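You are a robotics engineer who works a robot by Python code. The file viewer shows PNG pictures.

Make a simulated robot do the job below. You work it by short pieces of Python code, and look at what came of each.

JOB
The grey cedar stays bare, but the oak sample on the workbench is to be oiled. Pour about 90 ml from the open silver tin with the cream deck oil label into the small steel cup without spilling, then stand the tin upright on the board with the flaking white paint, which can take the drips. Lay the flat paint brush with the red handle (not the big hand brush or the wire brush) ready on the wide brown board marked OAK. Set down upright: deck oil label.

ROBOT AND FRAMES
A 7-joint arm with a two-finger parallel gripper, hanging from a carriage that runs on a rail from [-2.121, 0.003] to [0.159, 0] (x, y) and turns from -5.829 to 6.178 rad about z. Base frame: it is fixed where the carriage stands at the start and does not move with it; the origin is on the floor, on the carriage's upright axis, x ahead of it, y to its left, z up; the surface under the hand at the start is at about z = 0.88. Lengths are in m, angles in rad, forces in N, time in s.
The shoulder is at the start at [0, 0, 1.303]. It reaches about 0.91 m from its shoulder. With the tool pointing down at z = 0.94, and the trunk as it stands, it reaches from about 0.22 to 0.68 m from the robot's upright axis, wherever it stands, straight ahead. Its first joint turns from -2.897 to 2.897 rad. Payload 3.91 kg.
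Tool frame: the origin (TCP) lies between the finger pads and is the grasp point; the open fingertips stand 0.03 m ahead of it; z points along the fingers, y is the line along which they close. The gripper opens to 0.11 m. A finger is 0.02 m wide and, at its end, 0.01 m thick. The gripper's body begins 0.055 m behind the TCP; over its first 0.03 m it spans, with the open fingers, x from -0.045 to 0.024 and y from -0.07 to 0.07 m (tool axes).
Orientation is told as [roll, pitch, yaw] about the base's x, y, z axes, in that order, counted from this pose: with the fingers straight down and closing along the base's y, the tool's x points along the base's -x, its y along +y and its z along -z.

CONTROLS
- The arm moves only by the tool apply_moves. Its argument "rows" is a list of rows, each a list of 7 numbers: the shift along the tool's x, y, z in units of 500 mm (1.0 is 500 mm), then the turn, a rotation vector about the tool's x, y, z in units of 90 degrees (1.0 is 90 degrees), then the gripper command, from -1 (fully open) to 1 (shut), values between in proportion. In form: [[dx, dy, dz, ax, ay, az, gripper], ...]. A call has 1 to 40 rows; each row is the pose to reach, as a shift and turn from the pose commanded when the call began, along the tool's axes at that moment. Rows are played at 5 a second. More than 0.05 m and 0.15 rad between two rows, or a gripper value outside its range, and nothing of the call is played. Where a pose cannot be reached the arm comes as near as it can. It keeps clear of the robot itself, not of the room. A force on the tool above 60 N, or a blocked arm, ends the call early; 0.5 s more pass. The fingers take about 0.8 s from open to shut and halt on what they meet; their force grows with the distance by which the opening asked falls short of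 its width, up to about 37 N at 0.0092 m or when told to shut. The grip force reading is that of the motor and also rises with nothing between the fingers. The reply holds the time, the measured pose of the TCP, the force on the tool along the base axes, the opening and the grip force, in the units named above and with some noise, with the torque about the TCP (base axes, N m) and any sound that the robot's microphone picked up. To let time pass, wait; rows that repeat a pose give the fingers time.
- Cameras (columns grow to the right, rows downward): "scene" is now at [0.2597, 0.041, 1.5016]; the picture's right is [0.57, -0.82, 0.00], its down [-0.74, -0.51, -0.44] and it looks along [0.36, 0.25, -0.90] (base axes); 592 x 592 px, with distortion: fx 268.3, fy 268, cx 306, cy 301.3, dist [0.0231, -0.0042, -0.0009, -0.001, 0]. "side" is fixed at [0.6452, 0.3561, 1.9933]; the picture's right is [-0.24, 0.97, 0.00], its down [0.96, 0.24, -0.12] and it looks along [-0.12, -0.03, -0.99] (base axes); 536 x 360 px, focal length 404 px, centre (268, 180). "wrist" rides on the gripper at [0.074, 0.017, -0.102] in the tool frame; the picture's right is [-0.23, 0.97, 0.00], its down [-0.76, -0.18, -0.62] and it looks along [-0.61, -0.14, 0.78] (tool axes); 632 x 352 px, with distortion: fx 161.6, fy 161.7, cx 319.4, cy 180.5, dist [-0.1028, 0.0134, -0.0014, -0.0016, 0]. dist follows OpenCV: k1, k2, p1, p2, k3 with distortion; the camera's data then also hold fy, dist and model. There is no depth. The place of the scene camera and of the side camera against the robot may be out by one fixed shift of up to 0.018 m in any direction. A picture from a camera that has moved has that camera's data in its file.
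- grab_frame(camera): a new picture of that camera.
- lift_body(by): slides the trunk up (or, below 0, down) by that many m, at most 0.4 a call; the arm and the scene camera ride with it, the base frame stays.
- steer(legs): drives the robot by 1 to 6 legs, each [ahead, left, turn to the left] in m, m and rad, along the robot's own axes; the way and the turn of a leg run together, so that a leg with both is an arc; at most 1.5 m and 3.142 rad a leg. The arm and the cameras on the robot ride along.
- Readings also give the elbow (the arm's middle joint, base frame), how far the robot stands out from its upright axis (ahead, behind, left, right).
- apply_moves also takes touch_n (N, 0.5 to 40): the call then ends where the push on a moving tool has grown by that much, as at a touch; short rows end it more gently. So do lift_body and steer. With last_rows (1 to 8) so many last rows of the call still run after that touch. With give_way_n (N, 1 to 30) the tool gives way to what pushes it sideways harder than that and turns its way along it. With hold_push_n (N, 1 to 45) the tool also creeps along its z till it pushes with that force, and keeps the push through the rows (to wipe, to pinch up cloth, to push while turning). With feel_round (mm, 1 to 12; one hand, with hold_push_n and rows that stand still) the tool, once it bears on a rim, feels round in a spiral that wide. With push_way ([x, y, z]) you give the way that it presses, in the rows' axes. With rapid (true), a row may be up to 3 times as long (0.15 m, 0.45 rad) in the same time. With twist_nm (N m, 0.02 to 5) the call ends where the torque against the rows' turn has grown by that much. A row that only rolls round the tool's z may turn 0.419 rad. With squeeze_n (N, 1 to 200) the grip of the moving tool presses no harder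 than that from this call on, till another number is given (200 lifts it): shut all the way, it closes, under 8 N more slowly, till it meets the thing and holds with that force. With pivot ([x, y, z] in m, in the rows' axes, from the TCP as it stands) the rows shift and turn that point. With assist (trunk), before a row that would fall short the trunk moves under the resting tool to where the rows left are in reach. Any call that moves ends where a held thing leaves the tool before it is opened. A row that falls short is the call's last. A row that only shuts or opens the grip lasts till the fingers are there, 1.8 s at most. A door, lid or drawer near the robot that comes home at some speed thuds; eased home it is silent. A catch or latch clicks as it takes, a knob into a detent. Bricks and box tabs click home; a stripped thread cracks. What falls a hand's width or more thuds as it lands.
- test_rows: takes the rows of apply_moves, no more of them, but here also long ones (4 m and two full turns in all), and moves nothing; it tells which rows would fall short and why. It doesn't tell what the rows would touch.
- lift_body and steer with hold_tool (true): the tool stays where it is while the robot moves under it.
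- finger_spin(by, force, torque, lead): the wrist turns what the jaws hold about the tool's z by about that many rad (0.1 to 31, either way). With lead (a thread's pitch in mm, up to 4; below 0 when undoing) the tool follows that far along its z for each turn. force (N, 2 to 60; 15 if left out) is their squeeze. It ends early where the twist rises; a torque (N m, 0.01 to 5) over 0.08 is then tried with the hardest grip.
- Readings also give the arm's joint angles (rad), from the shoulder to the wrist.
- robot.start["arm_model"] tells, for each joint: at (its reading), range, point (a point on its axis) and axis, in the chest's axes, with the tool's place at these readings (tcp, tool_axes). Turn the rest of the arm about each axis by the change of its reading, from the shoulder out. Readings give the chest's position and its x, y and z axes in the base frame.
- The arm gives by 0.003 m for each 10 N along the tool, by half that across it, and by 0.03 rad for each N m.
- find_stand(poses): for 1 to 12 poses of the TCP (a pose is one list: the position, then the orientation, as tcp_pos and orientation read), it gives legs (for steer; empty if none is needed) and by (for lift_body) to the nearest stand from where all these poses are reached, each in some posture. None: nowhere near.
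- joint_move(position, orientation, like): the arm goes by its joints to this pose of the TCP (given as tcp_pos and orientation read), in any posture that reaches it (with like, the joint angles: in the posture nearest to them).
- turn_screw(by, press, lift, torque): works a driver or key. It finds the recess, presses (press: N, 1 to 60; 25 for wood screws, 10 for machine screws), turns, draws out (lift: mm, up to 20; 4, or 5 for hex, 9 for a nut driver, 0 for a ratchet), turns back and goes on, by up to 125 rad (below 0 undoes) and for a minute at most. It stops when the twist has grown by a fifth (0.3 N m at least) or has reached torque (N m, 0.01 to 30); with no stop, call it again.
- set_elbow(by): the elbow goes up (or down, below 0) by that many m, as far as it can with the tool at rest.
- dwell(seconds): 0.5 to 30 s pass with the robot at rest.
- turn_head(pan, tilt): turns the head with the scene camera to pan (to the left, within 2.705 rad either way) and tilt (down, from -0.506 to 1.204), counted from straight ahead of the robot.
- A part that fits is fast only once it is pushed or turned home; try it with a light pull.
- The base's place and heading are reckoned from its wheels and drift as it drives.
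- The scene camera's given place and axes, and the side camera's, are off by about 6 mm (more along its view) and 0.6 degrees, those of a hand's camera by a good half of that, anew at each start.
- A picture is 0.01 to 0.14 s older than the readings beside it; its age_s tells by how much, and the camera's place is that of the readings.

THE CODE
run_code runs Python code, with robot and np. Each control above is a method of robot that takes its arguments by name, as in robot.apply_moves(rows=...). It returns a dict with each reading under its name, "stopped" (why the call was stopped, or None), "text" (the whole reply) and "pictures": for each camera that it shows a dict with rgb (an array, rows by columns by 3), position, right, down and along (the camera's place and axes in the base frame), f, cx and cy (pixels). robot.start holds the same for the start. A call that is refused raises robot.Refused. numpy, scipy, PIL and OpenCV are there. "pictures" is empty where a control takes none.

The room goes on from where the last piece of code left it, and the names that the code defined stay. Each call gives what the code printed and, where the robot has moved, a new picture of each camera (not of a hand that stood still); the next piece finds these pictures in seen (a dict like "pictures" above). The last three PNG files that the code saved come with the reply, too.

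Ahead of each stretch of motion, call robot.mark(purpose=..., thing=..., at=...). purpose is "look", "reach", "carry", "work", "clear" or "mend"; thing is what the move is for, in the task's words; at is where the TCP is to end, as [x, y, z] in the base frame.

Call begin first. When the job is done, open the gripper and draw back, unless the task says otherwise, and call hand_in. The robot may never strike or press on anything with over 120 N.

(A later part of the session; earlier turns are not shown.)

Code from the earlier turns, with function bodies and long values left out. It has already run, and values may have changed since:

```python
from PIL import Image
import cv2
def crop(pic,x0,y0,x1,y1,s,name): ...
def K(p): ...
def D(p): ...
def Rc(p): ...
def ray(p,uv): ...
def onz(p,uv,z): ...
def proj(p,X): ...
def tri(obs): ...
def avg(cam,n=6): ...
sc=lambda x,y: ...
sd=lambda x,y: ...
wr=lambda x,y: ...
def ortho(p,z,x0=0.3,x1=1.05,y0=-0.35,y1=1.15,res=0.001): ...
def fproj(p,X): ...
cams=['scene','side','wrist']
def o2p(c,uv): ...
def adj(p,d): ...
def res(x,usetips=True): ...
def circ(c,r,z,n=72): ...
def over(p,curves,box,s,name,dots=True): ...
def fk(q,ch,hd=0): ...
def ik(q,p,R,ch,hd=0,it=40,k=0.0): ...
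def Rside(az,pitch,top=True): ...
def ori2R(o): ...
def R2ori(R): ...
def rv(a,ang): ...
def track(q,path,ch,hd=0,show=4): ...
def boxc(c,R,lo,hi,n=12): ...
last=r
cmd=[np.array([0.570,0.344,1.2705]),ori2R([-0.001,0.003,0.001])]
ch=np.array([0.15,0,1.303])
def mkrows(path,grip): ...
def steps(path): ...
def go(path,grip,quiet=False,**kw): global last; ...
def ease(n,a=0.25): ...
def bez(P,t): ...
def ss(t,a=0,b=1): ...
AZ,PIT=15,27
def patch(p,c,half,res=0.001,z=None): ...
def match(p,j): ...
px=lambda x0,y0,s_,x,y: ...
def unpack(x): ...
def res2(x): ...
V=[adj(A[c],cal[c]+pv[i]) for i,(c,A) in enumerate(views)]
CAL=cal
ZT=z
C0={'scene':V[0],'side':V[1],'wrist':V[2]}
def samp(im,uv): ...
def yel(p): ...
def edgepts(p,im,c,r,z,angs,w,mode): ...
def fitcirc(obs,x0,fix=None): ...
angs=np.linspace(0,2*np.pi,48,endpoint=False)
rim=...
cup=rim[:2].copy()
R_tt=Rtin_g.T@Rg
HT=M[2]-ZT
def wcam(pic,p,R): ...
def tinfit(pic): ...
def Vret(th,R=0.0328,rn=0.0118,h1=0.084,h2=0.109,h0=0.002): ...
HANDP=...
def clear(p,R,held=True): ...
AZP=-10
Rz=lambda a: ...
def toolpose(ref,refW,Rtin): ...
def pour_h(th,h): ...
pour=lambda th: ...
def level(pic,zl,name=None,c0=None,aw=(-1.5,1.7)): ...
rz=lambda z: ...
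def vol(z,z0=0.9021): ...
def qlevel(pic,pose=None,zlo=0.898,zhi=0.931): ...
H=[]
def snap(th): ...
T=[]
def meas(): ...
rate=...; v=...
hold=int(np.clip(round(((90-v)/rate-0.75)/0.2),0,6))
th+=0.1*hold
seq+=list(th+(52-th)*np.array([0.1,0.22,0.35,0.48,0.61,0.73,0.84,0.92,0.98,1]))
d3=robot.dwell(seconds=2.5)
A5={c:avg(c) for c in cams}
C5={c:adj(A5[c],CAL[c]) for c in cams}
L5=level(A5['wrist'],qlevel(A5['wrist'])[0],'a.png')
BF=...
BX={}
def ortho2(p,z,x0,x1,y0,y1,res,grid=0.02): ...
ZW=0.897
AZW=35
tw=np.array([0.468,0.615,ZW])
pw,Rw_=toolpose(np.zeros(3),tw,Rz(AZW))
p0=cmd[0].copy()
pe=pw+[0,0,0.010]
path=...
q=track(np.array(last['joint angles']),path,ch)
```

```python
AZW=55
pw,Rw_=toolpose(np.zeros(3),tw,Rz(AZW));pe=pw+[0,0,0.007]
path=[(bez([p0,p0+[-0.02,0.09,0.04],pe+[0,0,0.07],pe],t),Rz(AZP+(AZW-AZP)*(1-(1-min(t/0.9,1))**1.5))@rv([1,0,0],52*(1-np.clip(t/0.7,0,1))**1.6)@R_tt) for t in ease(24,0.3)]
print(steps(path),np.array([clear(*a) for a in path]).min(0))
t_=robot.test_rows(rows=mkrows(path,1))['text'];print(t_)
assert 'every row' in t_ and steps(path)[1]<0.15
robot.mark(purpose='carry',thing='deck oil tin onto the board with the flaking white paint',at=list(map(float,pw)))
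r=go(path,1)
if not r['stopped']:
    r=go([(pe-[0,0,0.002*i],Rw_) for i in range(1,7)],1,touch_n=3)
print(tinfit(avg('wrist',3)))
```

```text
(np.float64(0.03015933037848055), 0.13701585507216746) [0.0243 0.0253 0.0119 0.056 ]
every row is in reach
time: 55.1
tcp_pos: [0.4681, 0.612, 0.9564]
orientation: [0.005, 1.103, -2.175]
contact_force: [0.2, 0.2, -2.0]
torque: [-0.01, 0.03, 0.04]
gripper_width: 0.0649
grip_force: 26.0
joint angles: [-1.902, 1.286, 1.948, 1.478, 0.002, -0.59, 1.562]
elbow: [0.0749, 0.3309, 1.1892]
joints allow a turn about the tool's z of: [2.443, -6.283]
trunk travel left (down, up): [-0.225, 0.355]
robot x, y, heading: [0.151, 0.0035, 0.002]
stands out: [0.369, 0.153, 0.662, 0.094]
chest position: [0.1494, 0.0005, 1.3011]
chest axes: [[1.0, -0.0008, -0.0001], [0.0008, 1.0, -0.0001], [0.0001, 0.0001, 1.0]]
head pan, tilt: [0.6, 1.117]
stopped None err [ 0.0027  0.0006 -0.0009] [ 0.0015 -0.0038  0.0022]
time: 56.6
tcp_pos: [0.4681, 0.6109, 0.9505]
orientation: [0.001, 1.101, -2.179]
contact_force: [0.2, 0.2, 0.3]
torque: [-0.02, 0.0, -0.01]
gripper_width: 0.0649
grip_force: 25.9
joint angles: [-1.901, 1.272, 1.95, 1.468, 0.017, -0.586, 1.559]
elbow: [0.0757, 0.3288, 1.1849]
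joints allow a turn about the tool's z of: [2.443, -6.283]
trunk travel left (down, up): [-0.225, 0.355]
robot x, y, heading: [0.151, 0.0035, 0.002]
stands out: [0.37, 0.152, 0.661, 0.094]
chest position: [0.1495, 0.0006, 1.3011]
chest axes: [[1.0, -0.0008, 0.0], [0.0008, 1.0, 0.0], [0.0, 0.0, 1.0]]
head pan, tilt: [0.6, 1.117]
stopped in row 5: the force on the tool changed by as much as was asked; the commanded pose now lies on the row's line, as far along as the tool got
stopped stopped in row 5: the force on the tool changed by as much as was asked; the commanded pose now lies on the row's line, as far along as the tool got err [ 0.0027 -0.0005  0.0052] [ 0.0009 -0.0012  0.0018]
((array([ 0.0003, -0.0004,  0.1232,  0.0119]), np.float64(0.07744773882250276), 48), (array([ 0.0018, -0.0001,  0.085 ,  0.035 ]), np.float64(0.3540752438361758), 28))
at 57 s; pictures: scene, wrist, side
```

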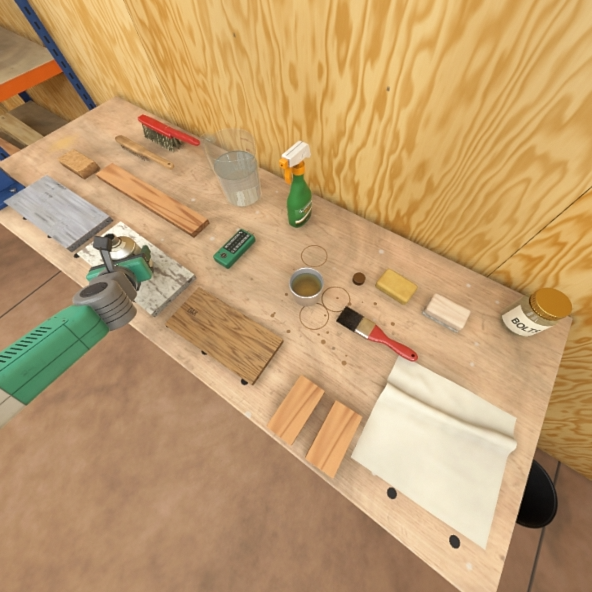

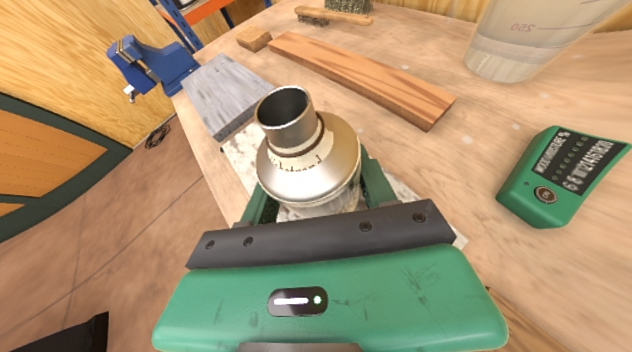

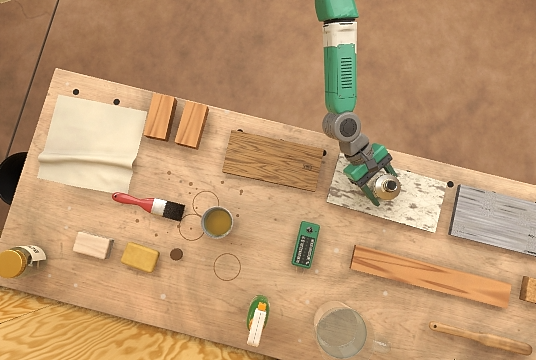

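```python
cmd[:]=[np.r_[pw[:2],0.9503],Rw_]
p0=cmd[0].copy();pr=p0-0.08*Rw_[:,2]+[0,0,0.005]
path1=[(p0,Rw_)]+[(p0+(pr-p0)*t,Rw_) for t in ease(6,0.35)]
pb_=np.array([0.659,0.041,ZT+0.033]);pa_=pb_+[0,0,0.045];Rb=Rside(90,90)
ts=ease(22,0.3)
path2=[(bez([pr,pr+[-0.01,-0.12,0.07],pa_+[-0.02,0.02,0.13],pa_],t),Rside(AZW+(90-AZW)*ss(t,0,0.95),PIT+(90-PIT)*ss(t,0,0.95))) for t in ts]
OPENP=np.vstack([HANDP[240:],boxc(np.zeros(3),np.eye(3),[-0.01,0.055,-0.055],[0.01,0.07,0.03]),boxc(np.zeros(3),np.eye(3),[-0.01,-0.07,-0.055],[0.01,-0.055,0.03])])
def ctin(p,R):
    W=p+OPENP@R.T;return np.hypot(np.maximum(np.hypot(*(W[:,:2]-tw[:2]).T)-np.interp(W[:,2]-ZW,[0.086,0.109],[0.035,0.014]),0),np.maximum(W[:,2]-ZW-HT,0)).min()
ct=min(ctin(*a) for a in path2);cc_=np.array([clear(*a,held=False) for a in path2]).min(0);print(ct,cc_)
assert ct>0.02 and cc_[0]>0.03
robot.mark(purpose='clear',thing='deck oil tin',at=list(map(float,pr)))
r=go(path1,-1,quiet=True);print(r['gripper_width'],steps(path2))
t_=robot.test_rows(rows=mkrows(path2+[(pb_,Rb)],-1))['text'];print(t_)
assert not r['stopped'] and 'every row' in t_
robot.mark(purpose='reach',thing='flat paint brush with the red handle',at=list(map(float,pb_)))
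r=go(path2,[-1+0.7*ss(t,0.3,0.9) for t in ts])
A6={c:avg(c,4) for c in cams}
w=wcam(A6['wrist'],*cmd)
Image.fromarray(np.vstack([ortho2(w,ZT+0.01,0.61,0.71,-0.11,0.15,0.00025),ortho2(adj(A6['wrist'],CAL['wrist']),ZT+0.01,0.61,0.71,-0.11,0.15,0.00025)])).save('a.png')
```

```text
0.037702534581770177 [0.0715 0.048 ]
stopped None err [0.0016 0.001  0.0003] [ 0.0009 -0.0012  0.0018]
0.1099 (np.float64(0.04870676082852673), 0.12851607259954043)
every row is in reach
time: 63.6
tcp_pos: [0.6608, 0.0404, 0.9581]
orientation: [0.003, 0.001, -1.569]
contact_force: [0.0, 0.2, 0.4]
torque: [0.03, 0.04, 0.04]
gripper_width: 0.0705
grip_force: 0.1
joint angles: [-0.93, 1.227, 1.618, 1.655, -1.222, -1.553, 0.834]
elbow: [0.3804, 0.2444, 1.1796]
joints allow a turn about the tool's z of: [2.094, -4.189]
trunk travel left (down, up): [-0.225, 0.355]
robot x, y, heading: [0.151, 0.0035, 0.002]
stands out: [0.565, 0.099, 0.325, 0.099]
chest position: [0.1495, 0.0005, 1.3011]
chest axes: [[1.0, -0.0008, 0.0], [0.0008, 1.0, -0.0001], [0.0, 0.0001, 1.0]]
head pan, tilt: [0.6, 1.117]
stopped None err [ 0.0018 -0.0006  0.0014] [ 0.001  -0.003   0.0018]
at 64 s; pictures: scene, wrist, side, a.png
```

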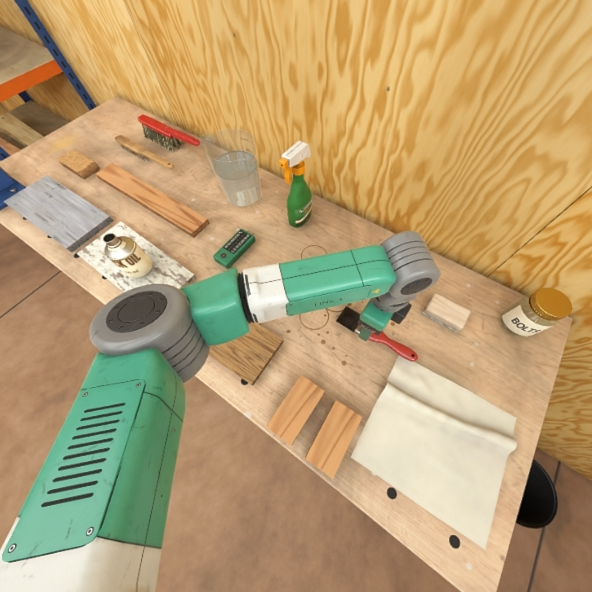

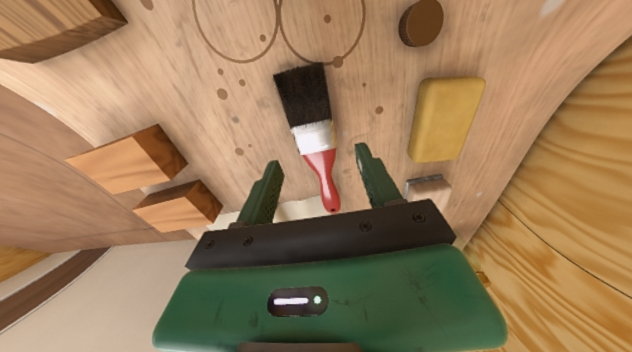

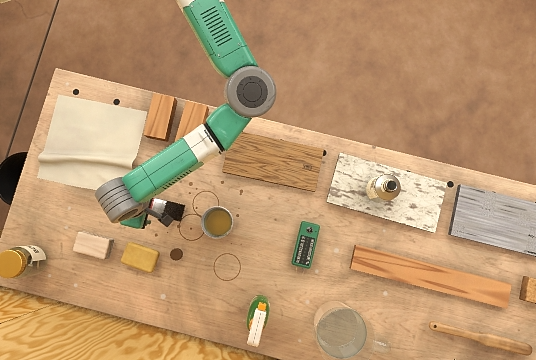

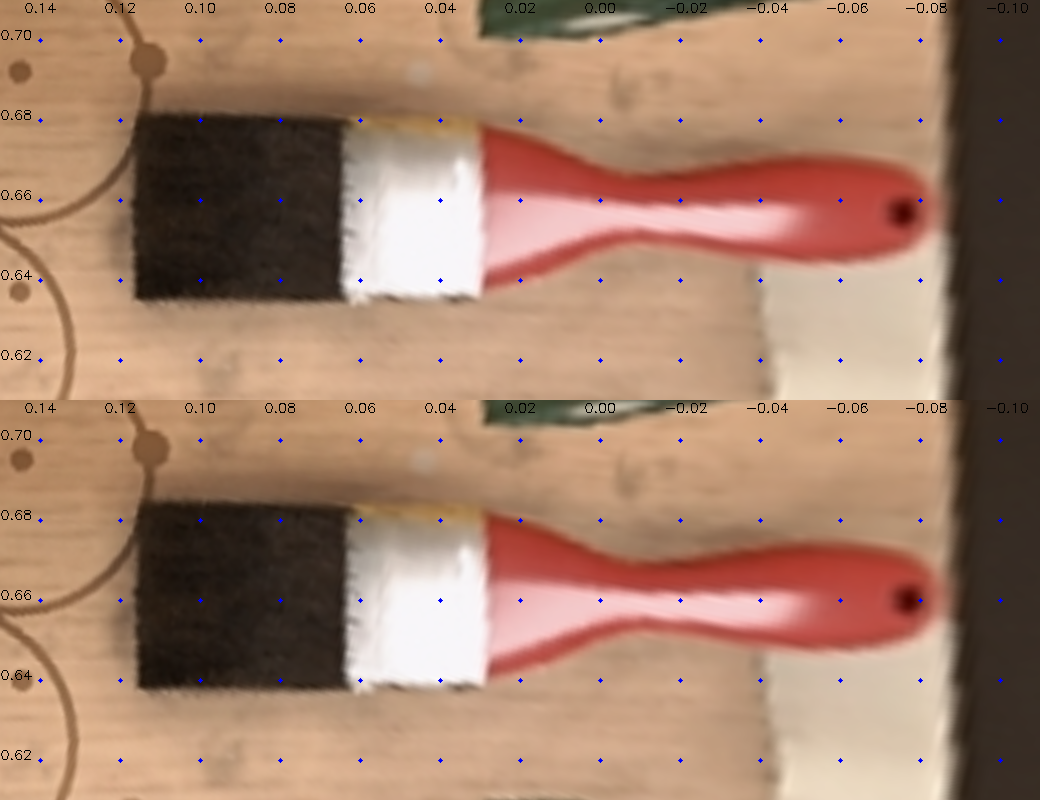

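```python
pb_=np.array([0.658,0.040,ZT+0.0318]);Rb=Rside(89.4,90)
robot.mark(purpose='reach',thing='flat paint brush with the red handle',at=list(map(float,pb_)))
p0=cmd[0].copy()
r=go([(p0+(pb_-p0)*t,Rb) for t in ease(6,0.4)]+[(pb_,Rb)],[-0.3]*6+[1],squeeze_n=25)
A7=avg('wrist',3);crop(A7,230,40,420,240,5,'a.png')
```

```text
time: 66.4
tcp_pos: [0.6574, 0.0402, 0.9106]
orientation: [0.004, 0.001, -1.582]
contact_force: [-0.2, 0.2, -0.1]
torque: [0.02, -0.01, -0.01]
gripper_width: 0.0449
grip_force: 22.1
joint angles: [-0.929, 1.164, 1.669, 1.6, -1.155, -1.491, 0.873]
elbow: [0.3757, 0.2384, 1.1547]
joints allow a turn about the tool's z of: [2.094, -4.363]
trunk travel left (down, up): [-0.225, 0.355]
robot x, y, heading: [0.151, 0.0035, 0.002]
stands out: [0.564, 0.099, 0.318, 0.099]
chest position: [0.1495, 0.0006, 1.3011]
chest axes: [[1.0, -0.0008, 0.0], [0.0008, 1.0, 0.0], [0.0, 0.0, 1.0]]
head pan, tilt: [0.6, 1.117]
stopped None err [-0.0006  0.0002  0.0001] [ 0.001  -0.004  -0.0007]
at 66 s; pictures: scene, wrist, side, a.png
```

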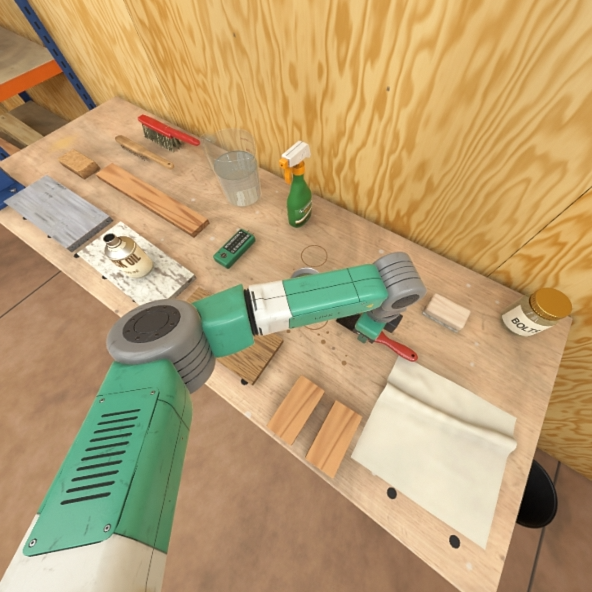

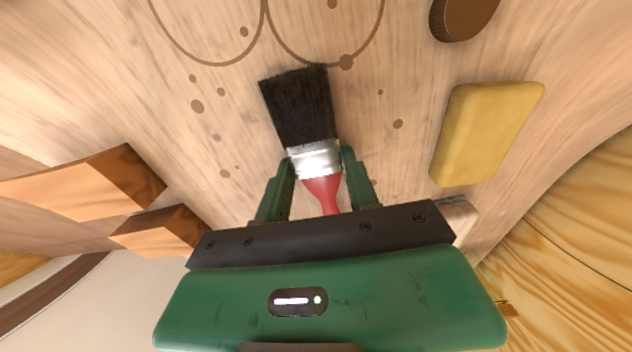

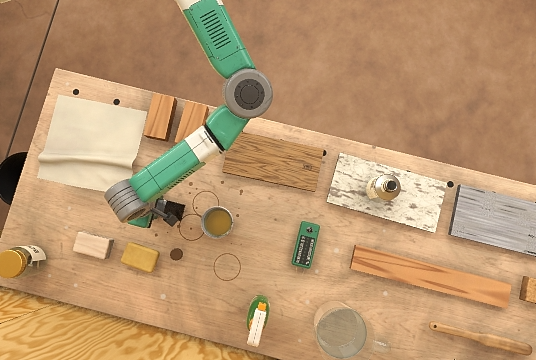

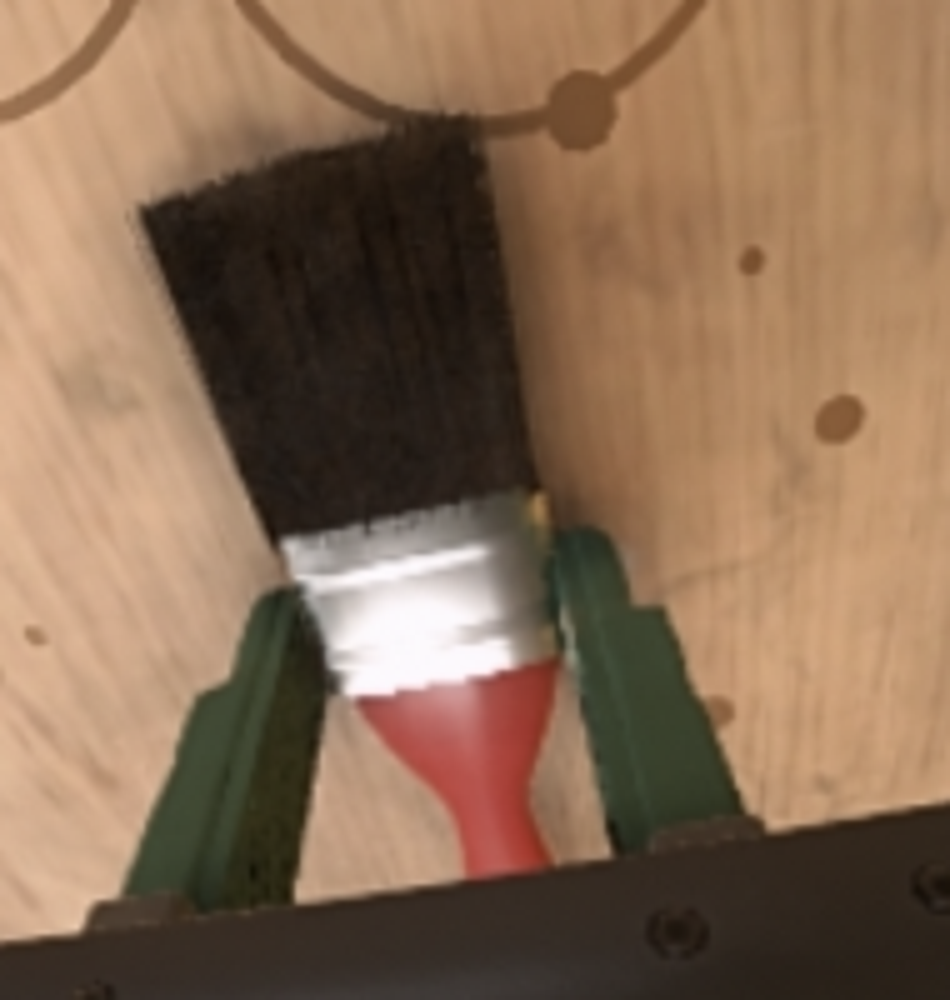

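```python
ZO=0.8947;po=np.array([0.4585,0.342,ZO+0.0318]);pe=po+[0,0,0.006]
path=[(bez([pb_,pb_+[-0.01,0,0.12],pe+[0.01,-0.02,0.10],pe],t),Rside(89.4+2.4*t,90)) for t in ease(20,0.3)]
BR=boxc(np.zeros(3),np.eye(3),[-0.125,-0.024,0.018],[0.077,0.024,0.032],30)
def cb_(p,R):
    W=p+BR@R.T;return np.hypot(np.maximum(np.hypot(*(W[:,:2]-cup).T)-0.043,0),np.maximum(W[:,2]-0.941,0)).min()
m=min(cb_(*a) for a in path);t_=robot.test_rows(rows=mkrows(path,1))['text'];print(steps(path),m,t_)
assert m>0.02 and 'every row' in t_
robot.mark(purpose='carry',thing='flat paint brush onto the board marked OAK',at=list(map(float,po)))
r=go(path,1)
if not r['stopped']:
    Ro=path[-1][1]
    r=go([(pe-[0,0,0.002*i],Ro) for i in range(1,6)],1,touch_n=3)
A8=avg('wrist',3);crop(A8,200,10,450,240,4,'a.png')
```

```text
(np.float64(0.037193568636039884), 0.002991993003419138) 0.012801873021140865 every row is in reach
Traceback (most recent call last):
  File "code28", line 8, in <module>
    assert m>0.02 and 'every row' in t_
           ^^^^^^^^^^^^^^^^^^^^^^^^^^^^
AssertionError
at 66 s; pictures: scene, wrist, side
```

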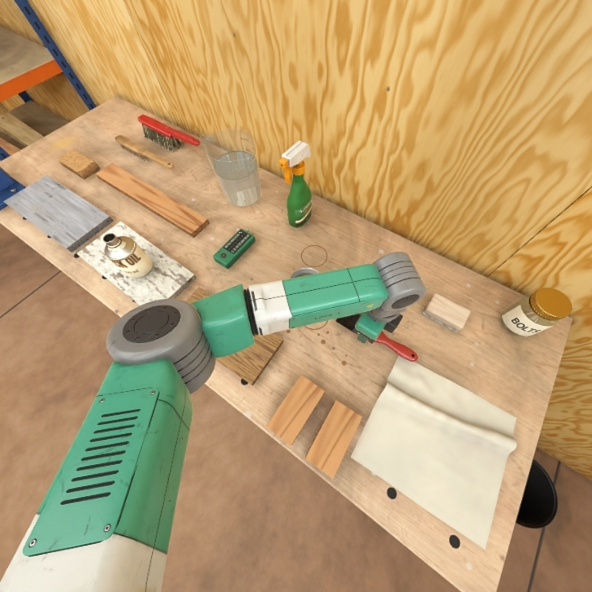

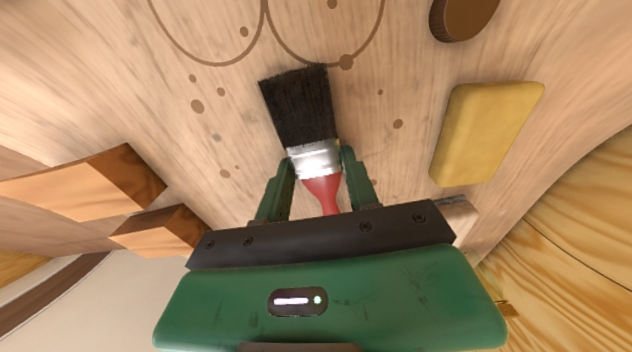

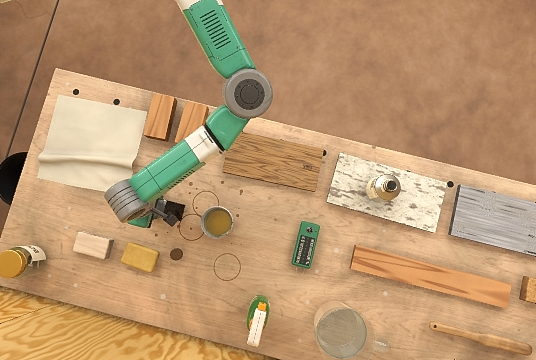

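```python
path=[(bez([pb_,pb_+[0,0,0.09],[0.51,0.12,1.04],pe+[0,0,0.08],pe],t),Rside(89.4+2.4*t,90)) for t in ease(20,0.3)]
m=min(cb_(*a) for a in path);t_=robot.test_rows(rows=mkrows(path,1))['text'];print(steps(path),m,t_)
assert m>0.02 and 'every row' in t_
robot.mark(purpose='carry',thing='flat paint brush onto the board marked OAK',at=list(map(float,po)))
r=go(path,1)
if not r['stopped']:
    Ro=path[-1][1]
    r=go([(pe-[0,0,0.002*i],Ro) for i in range(1,6)],1,touch_n=3)
A8=avg('wrist',3);crop(A8,200,10,450,240,4,'a.png')
```

```text
(np.float64(0.03902954611443264), 0.002991993003419138) 0.02595539036396767 every row is in reach
time: 70.7
tcp_pos: [0.4587, 0.3428, 0.9344]
orientation: [0.002, 0.001, -1.542]
contact_force: [-0.4, -0.1, 0.3]
torque: [0.02, 0.01, 0.01]
gripper_width: 0.0449
grip_force: 21.5
joint angles: [-1.782, 1.258, 1.765, 1.815, -1.22, -1.464, 1.456]
elbow: [0.1129, 0.3376, 1.1875]
joints allow a turn about the tool's z of: [1.571, -4.887]
trunk travel left (down, up): [-0.225, 0.355]
robot x, y, heading: [0.151, 0.0035, 0.002]
stands out: [0.366, 0.094, 0.444, 0.094]
chest position: [0.1504, 0.001, 1.3041]
chest axes: [[1.0, -0.0008, 0.0], [0.0008, 1.0, 0.0], [0.0, 0.0, 1.0]]
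head pan, tilt: [0.6, 1.117]
stopped None err [0.0002 0.0008 0.0019] [ 0.0011 -0.002  -0.0026]
time: 71.9
tcp_pos: [0.4595, 0.3433, 0.9301]
orientation: [0.002, 0.001, -1.54]
contact_force: [0.3, 0.4, 0.5]
torque: [-0.02, 0.01, 0.0]
gripper_width: 0.0449
grip_force: 21.2
joint angles: [-1.78, 1.255, 1.768, 1.812, -1.215, -1.461, 1.457]
elbow: [0.1197, 0.3346, 1.1861]
joints allow a turn about the tool's z of: [1.571, -4.887]
trunk travel left (down, up): [-0.225, 0.355]
robot x, y, heading: [0.151, 0.0035, 0.002]
stands out: [0.366, 0.094, 0.444, 0.094]
chest position: [0.1504, 0.001, 1.304]
chest axes: [[1.0, -0.0008, 0.0], [0.0008, 1.0, 0.0], [0.0, 0.0, 1.0]]
head pan, tilt: [0.6, 1.117]
stopped in row 4: the force on the tool changed by as much as was asked; the commanded pose now lies on the row's line, as far along as the tool got
stopped stopped in row 4: the force on the tool changed by as much as was asked; the commanded pose now lies on the row's line, as far along as the tool got err [0.001  0.0013 0.0076] [ 0.0011 -0.002  -0.0006]
at 72 s; pictures: scene, wrist, side, a.png
```

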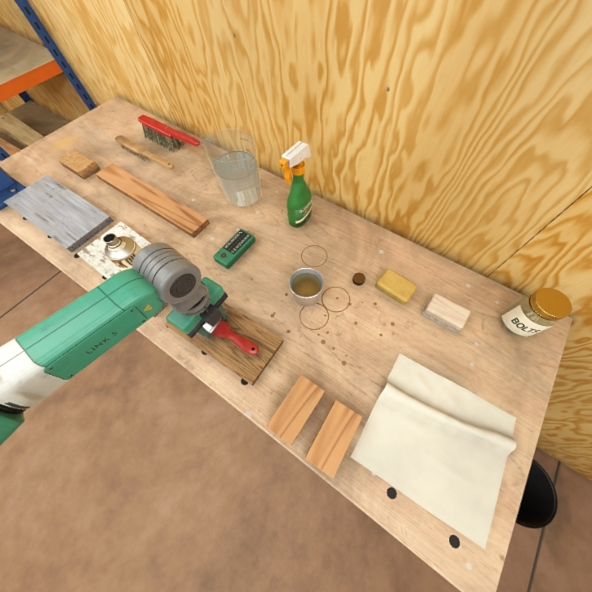

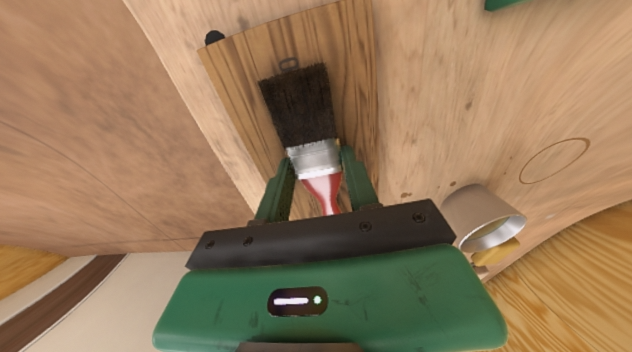

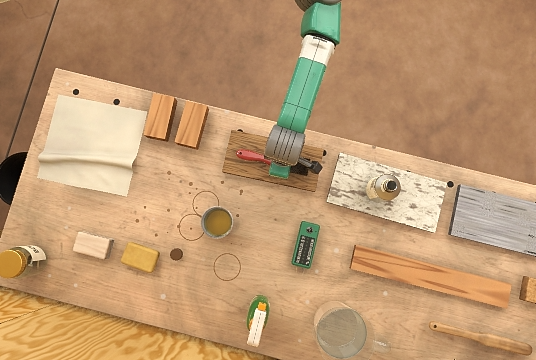

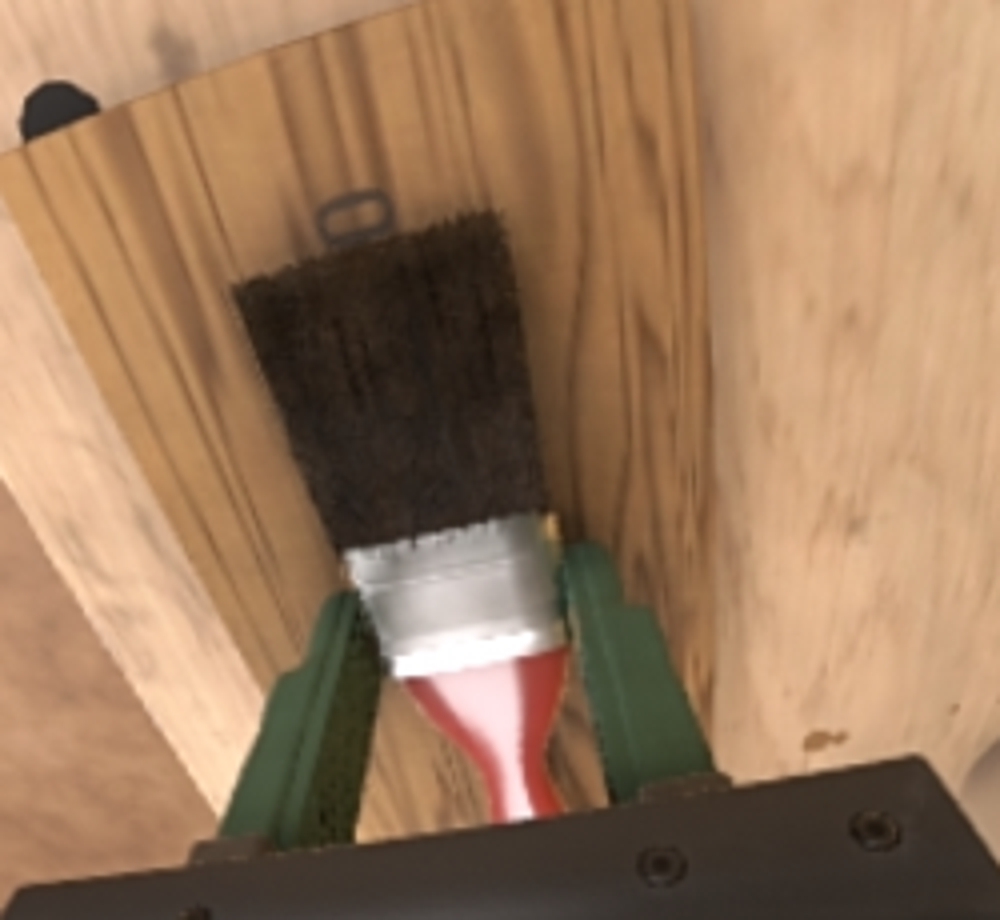

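```python
cmd[:]=[np.r_[po[:2],0.929],Ro];p0=cmd[0].copy();pf=p0+[-0.03,0,0.19]
ts=ease(10,0.35)
robot.mark(purpose='clear',thing='flat paint brush with the red handle',at=list(map(float,pf)))
r=go([(p0,Ro)]+[(bez([p0,p0+[0,0,0.1],pf],t),Ro) for t in ts],[-0.3]+list(np.linspace(-0.4,-1,5))+[-1]*5)
A9={c:avg(c) for c in cams};C9={c:adj(A9[c],CAL[c]) for c in cams}
Image.fromarray(np.vstack([ortho(C0['side'],ZT),ortho(C9['side'],ZT)])).save('a.png')
crop(A9['scene'],60,170,440,420,3,'b.png');crop(A9['wrist'],130,0,530,250,3,'c.png')
for nm,p,z0 in [('before',V[3],0.902),('after',C9['scene'],0.923)]:
    B=p['rgb'][...,2].astype(float)
    x,_,_=fitcirc([(p,edgepts(p,B,cup,0.0405,0.9399,angs,0.005,'peak'))],[*cup,0.9399,0.0406],{2:0.9399})
    d=cup-p['position'][:2];a0=np.arctan2(d[1],d[0])
    l,e,n=fitcirc([(p,edgepts(p,B,x[:2],rz(z0),z0,a0+np.linspace(-0.7,0.7,20),0.004,'rise'))],[*x[:2],z0,rz(z0)],{0:x[0],1:x[1],3:rz(z0)});print(nm,x,l,e,n,vol(l[2]))
```

```text
time: 74.7
tcp_pos: [0.4278, 0.3423, 1.1215]
orientation: [0.004, 0.003, -1.54]
contact_force: [0.3, -1.2, -0.4]
torque: [0.02, 0.0, 0.0]
gripper_width: 0.1101
grip_force: 0.1
joint angles: [-1.862, 1.487, 1.454, 2.004, -1.541, -1.707, 1.405]
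elbow: [0.0836, 0.3517, 1.2808]
joints allow a turn about the tool's z of: [1.571, -4.363]
trunk travel left (down, up): [-0.225, 0.355]
robot x, y, heading: [0.151, 0.0035, 0.002]
stands out: [0.348, 0.129, 0.443, 0.094]
chest position: [0.1503, -0.0003, 1.3039]
chest axes: [[1.0, -0.0008, -0.0001], [0.0008, 1.0, 0.0], [0.0001, 0.0, 1.0]]
head pan, tilt: [0.6, 1.117]
stopped None err [-0.0007  0.0003  0.0025] [ 0.0031 -0.0039 -0.0006]
before [0.6582 0.2177 0.9399 0.0405] [0.6582 0.2177 0.9033 0.0348] 0.2504173573807736 20 4.669502420316682
after [0.6583 0.2178 0.9399 0.0406] [0.6583 0.2178 0.9242 0.037 ] 0.26524513072504613 20 90.01493942141829
at 75 s; pictures: scene, wrist, side, a.png, b.png, c.png
```

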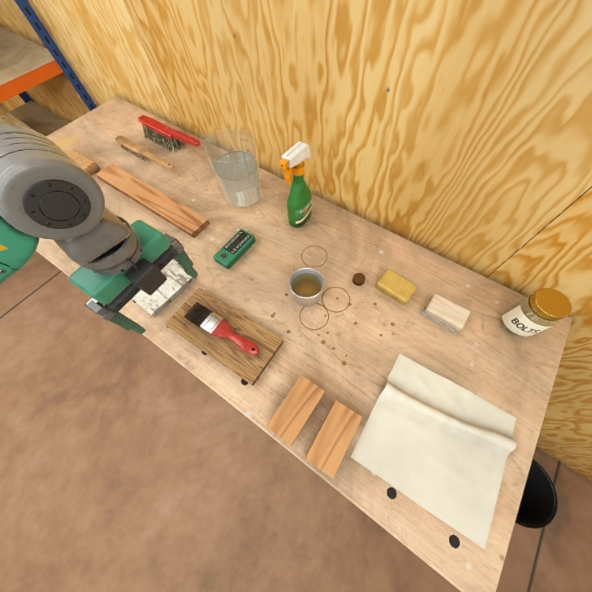

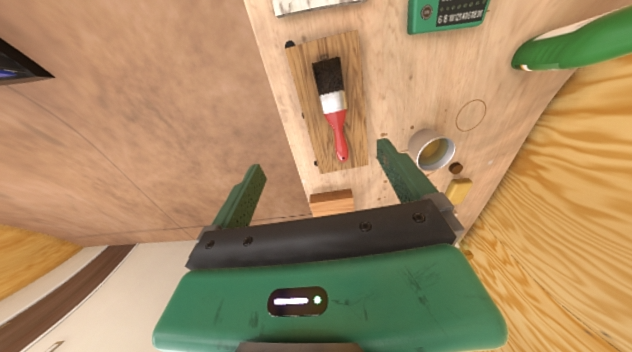

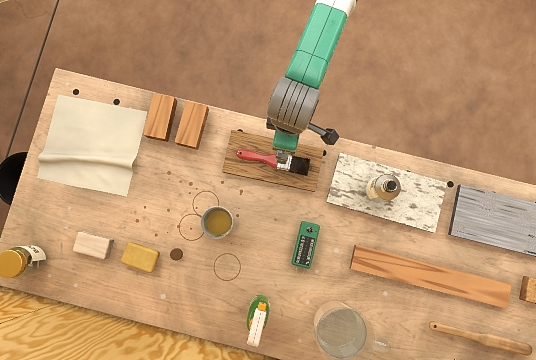

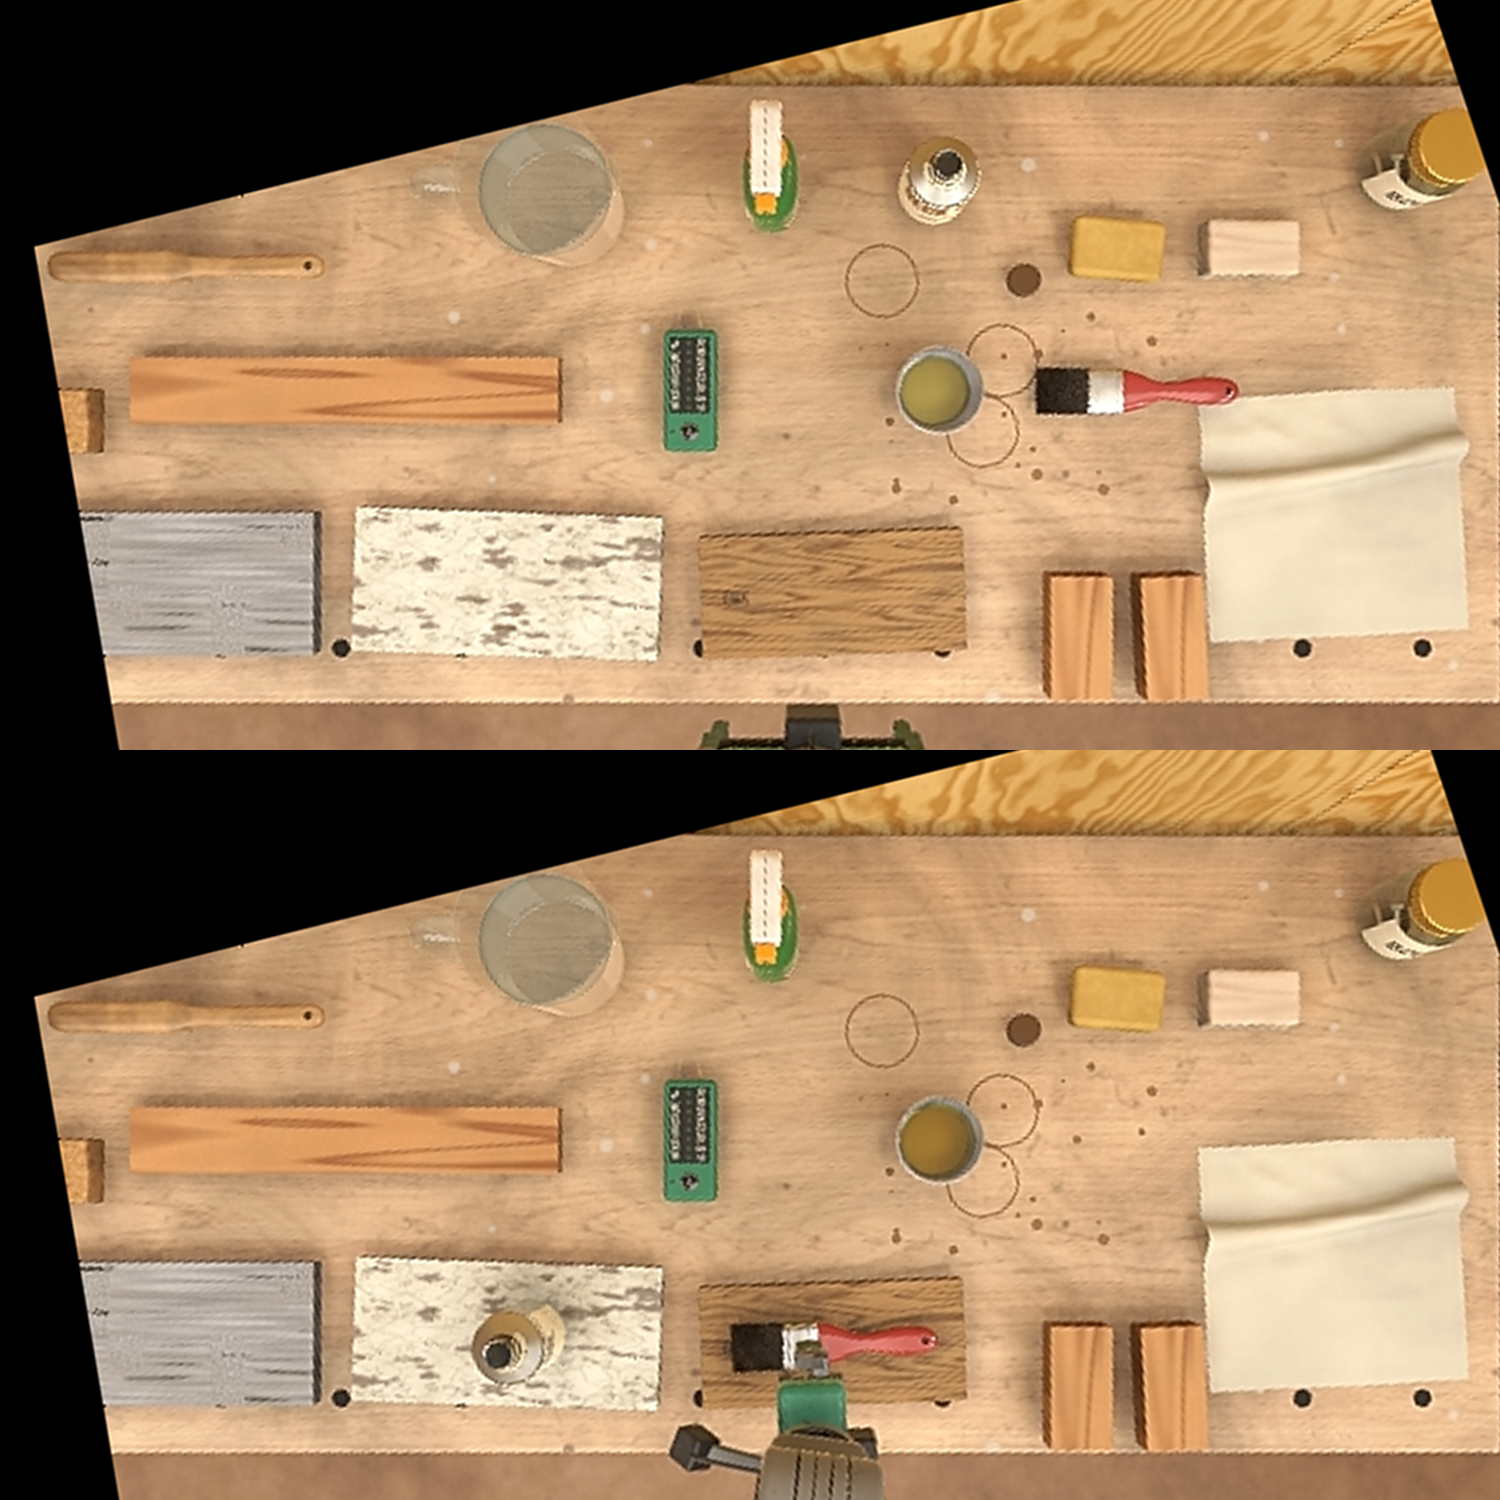

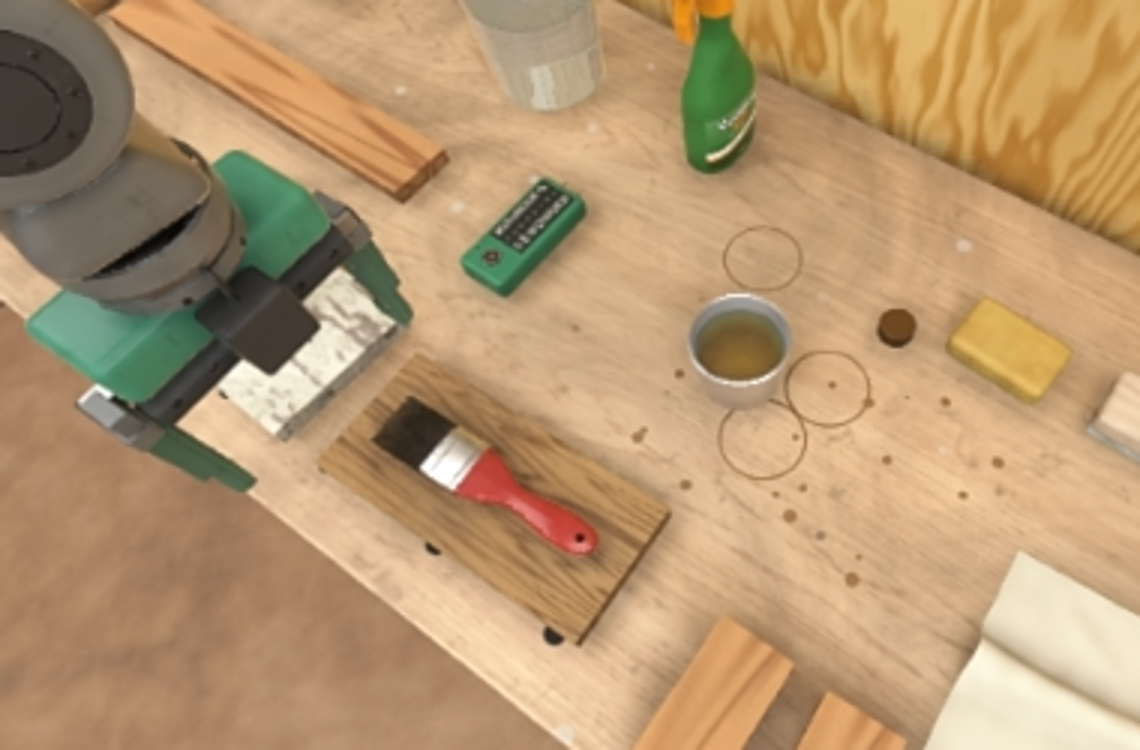

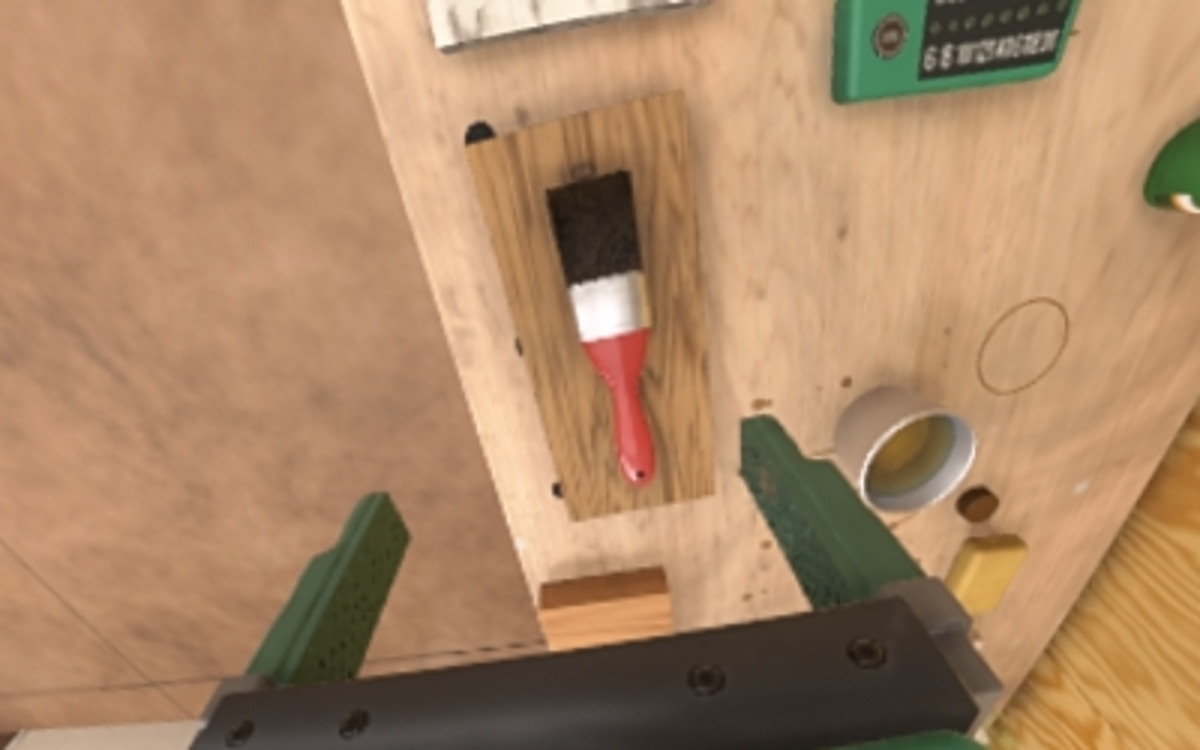

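Request:
hand_in()

```text
Handed in.
```

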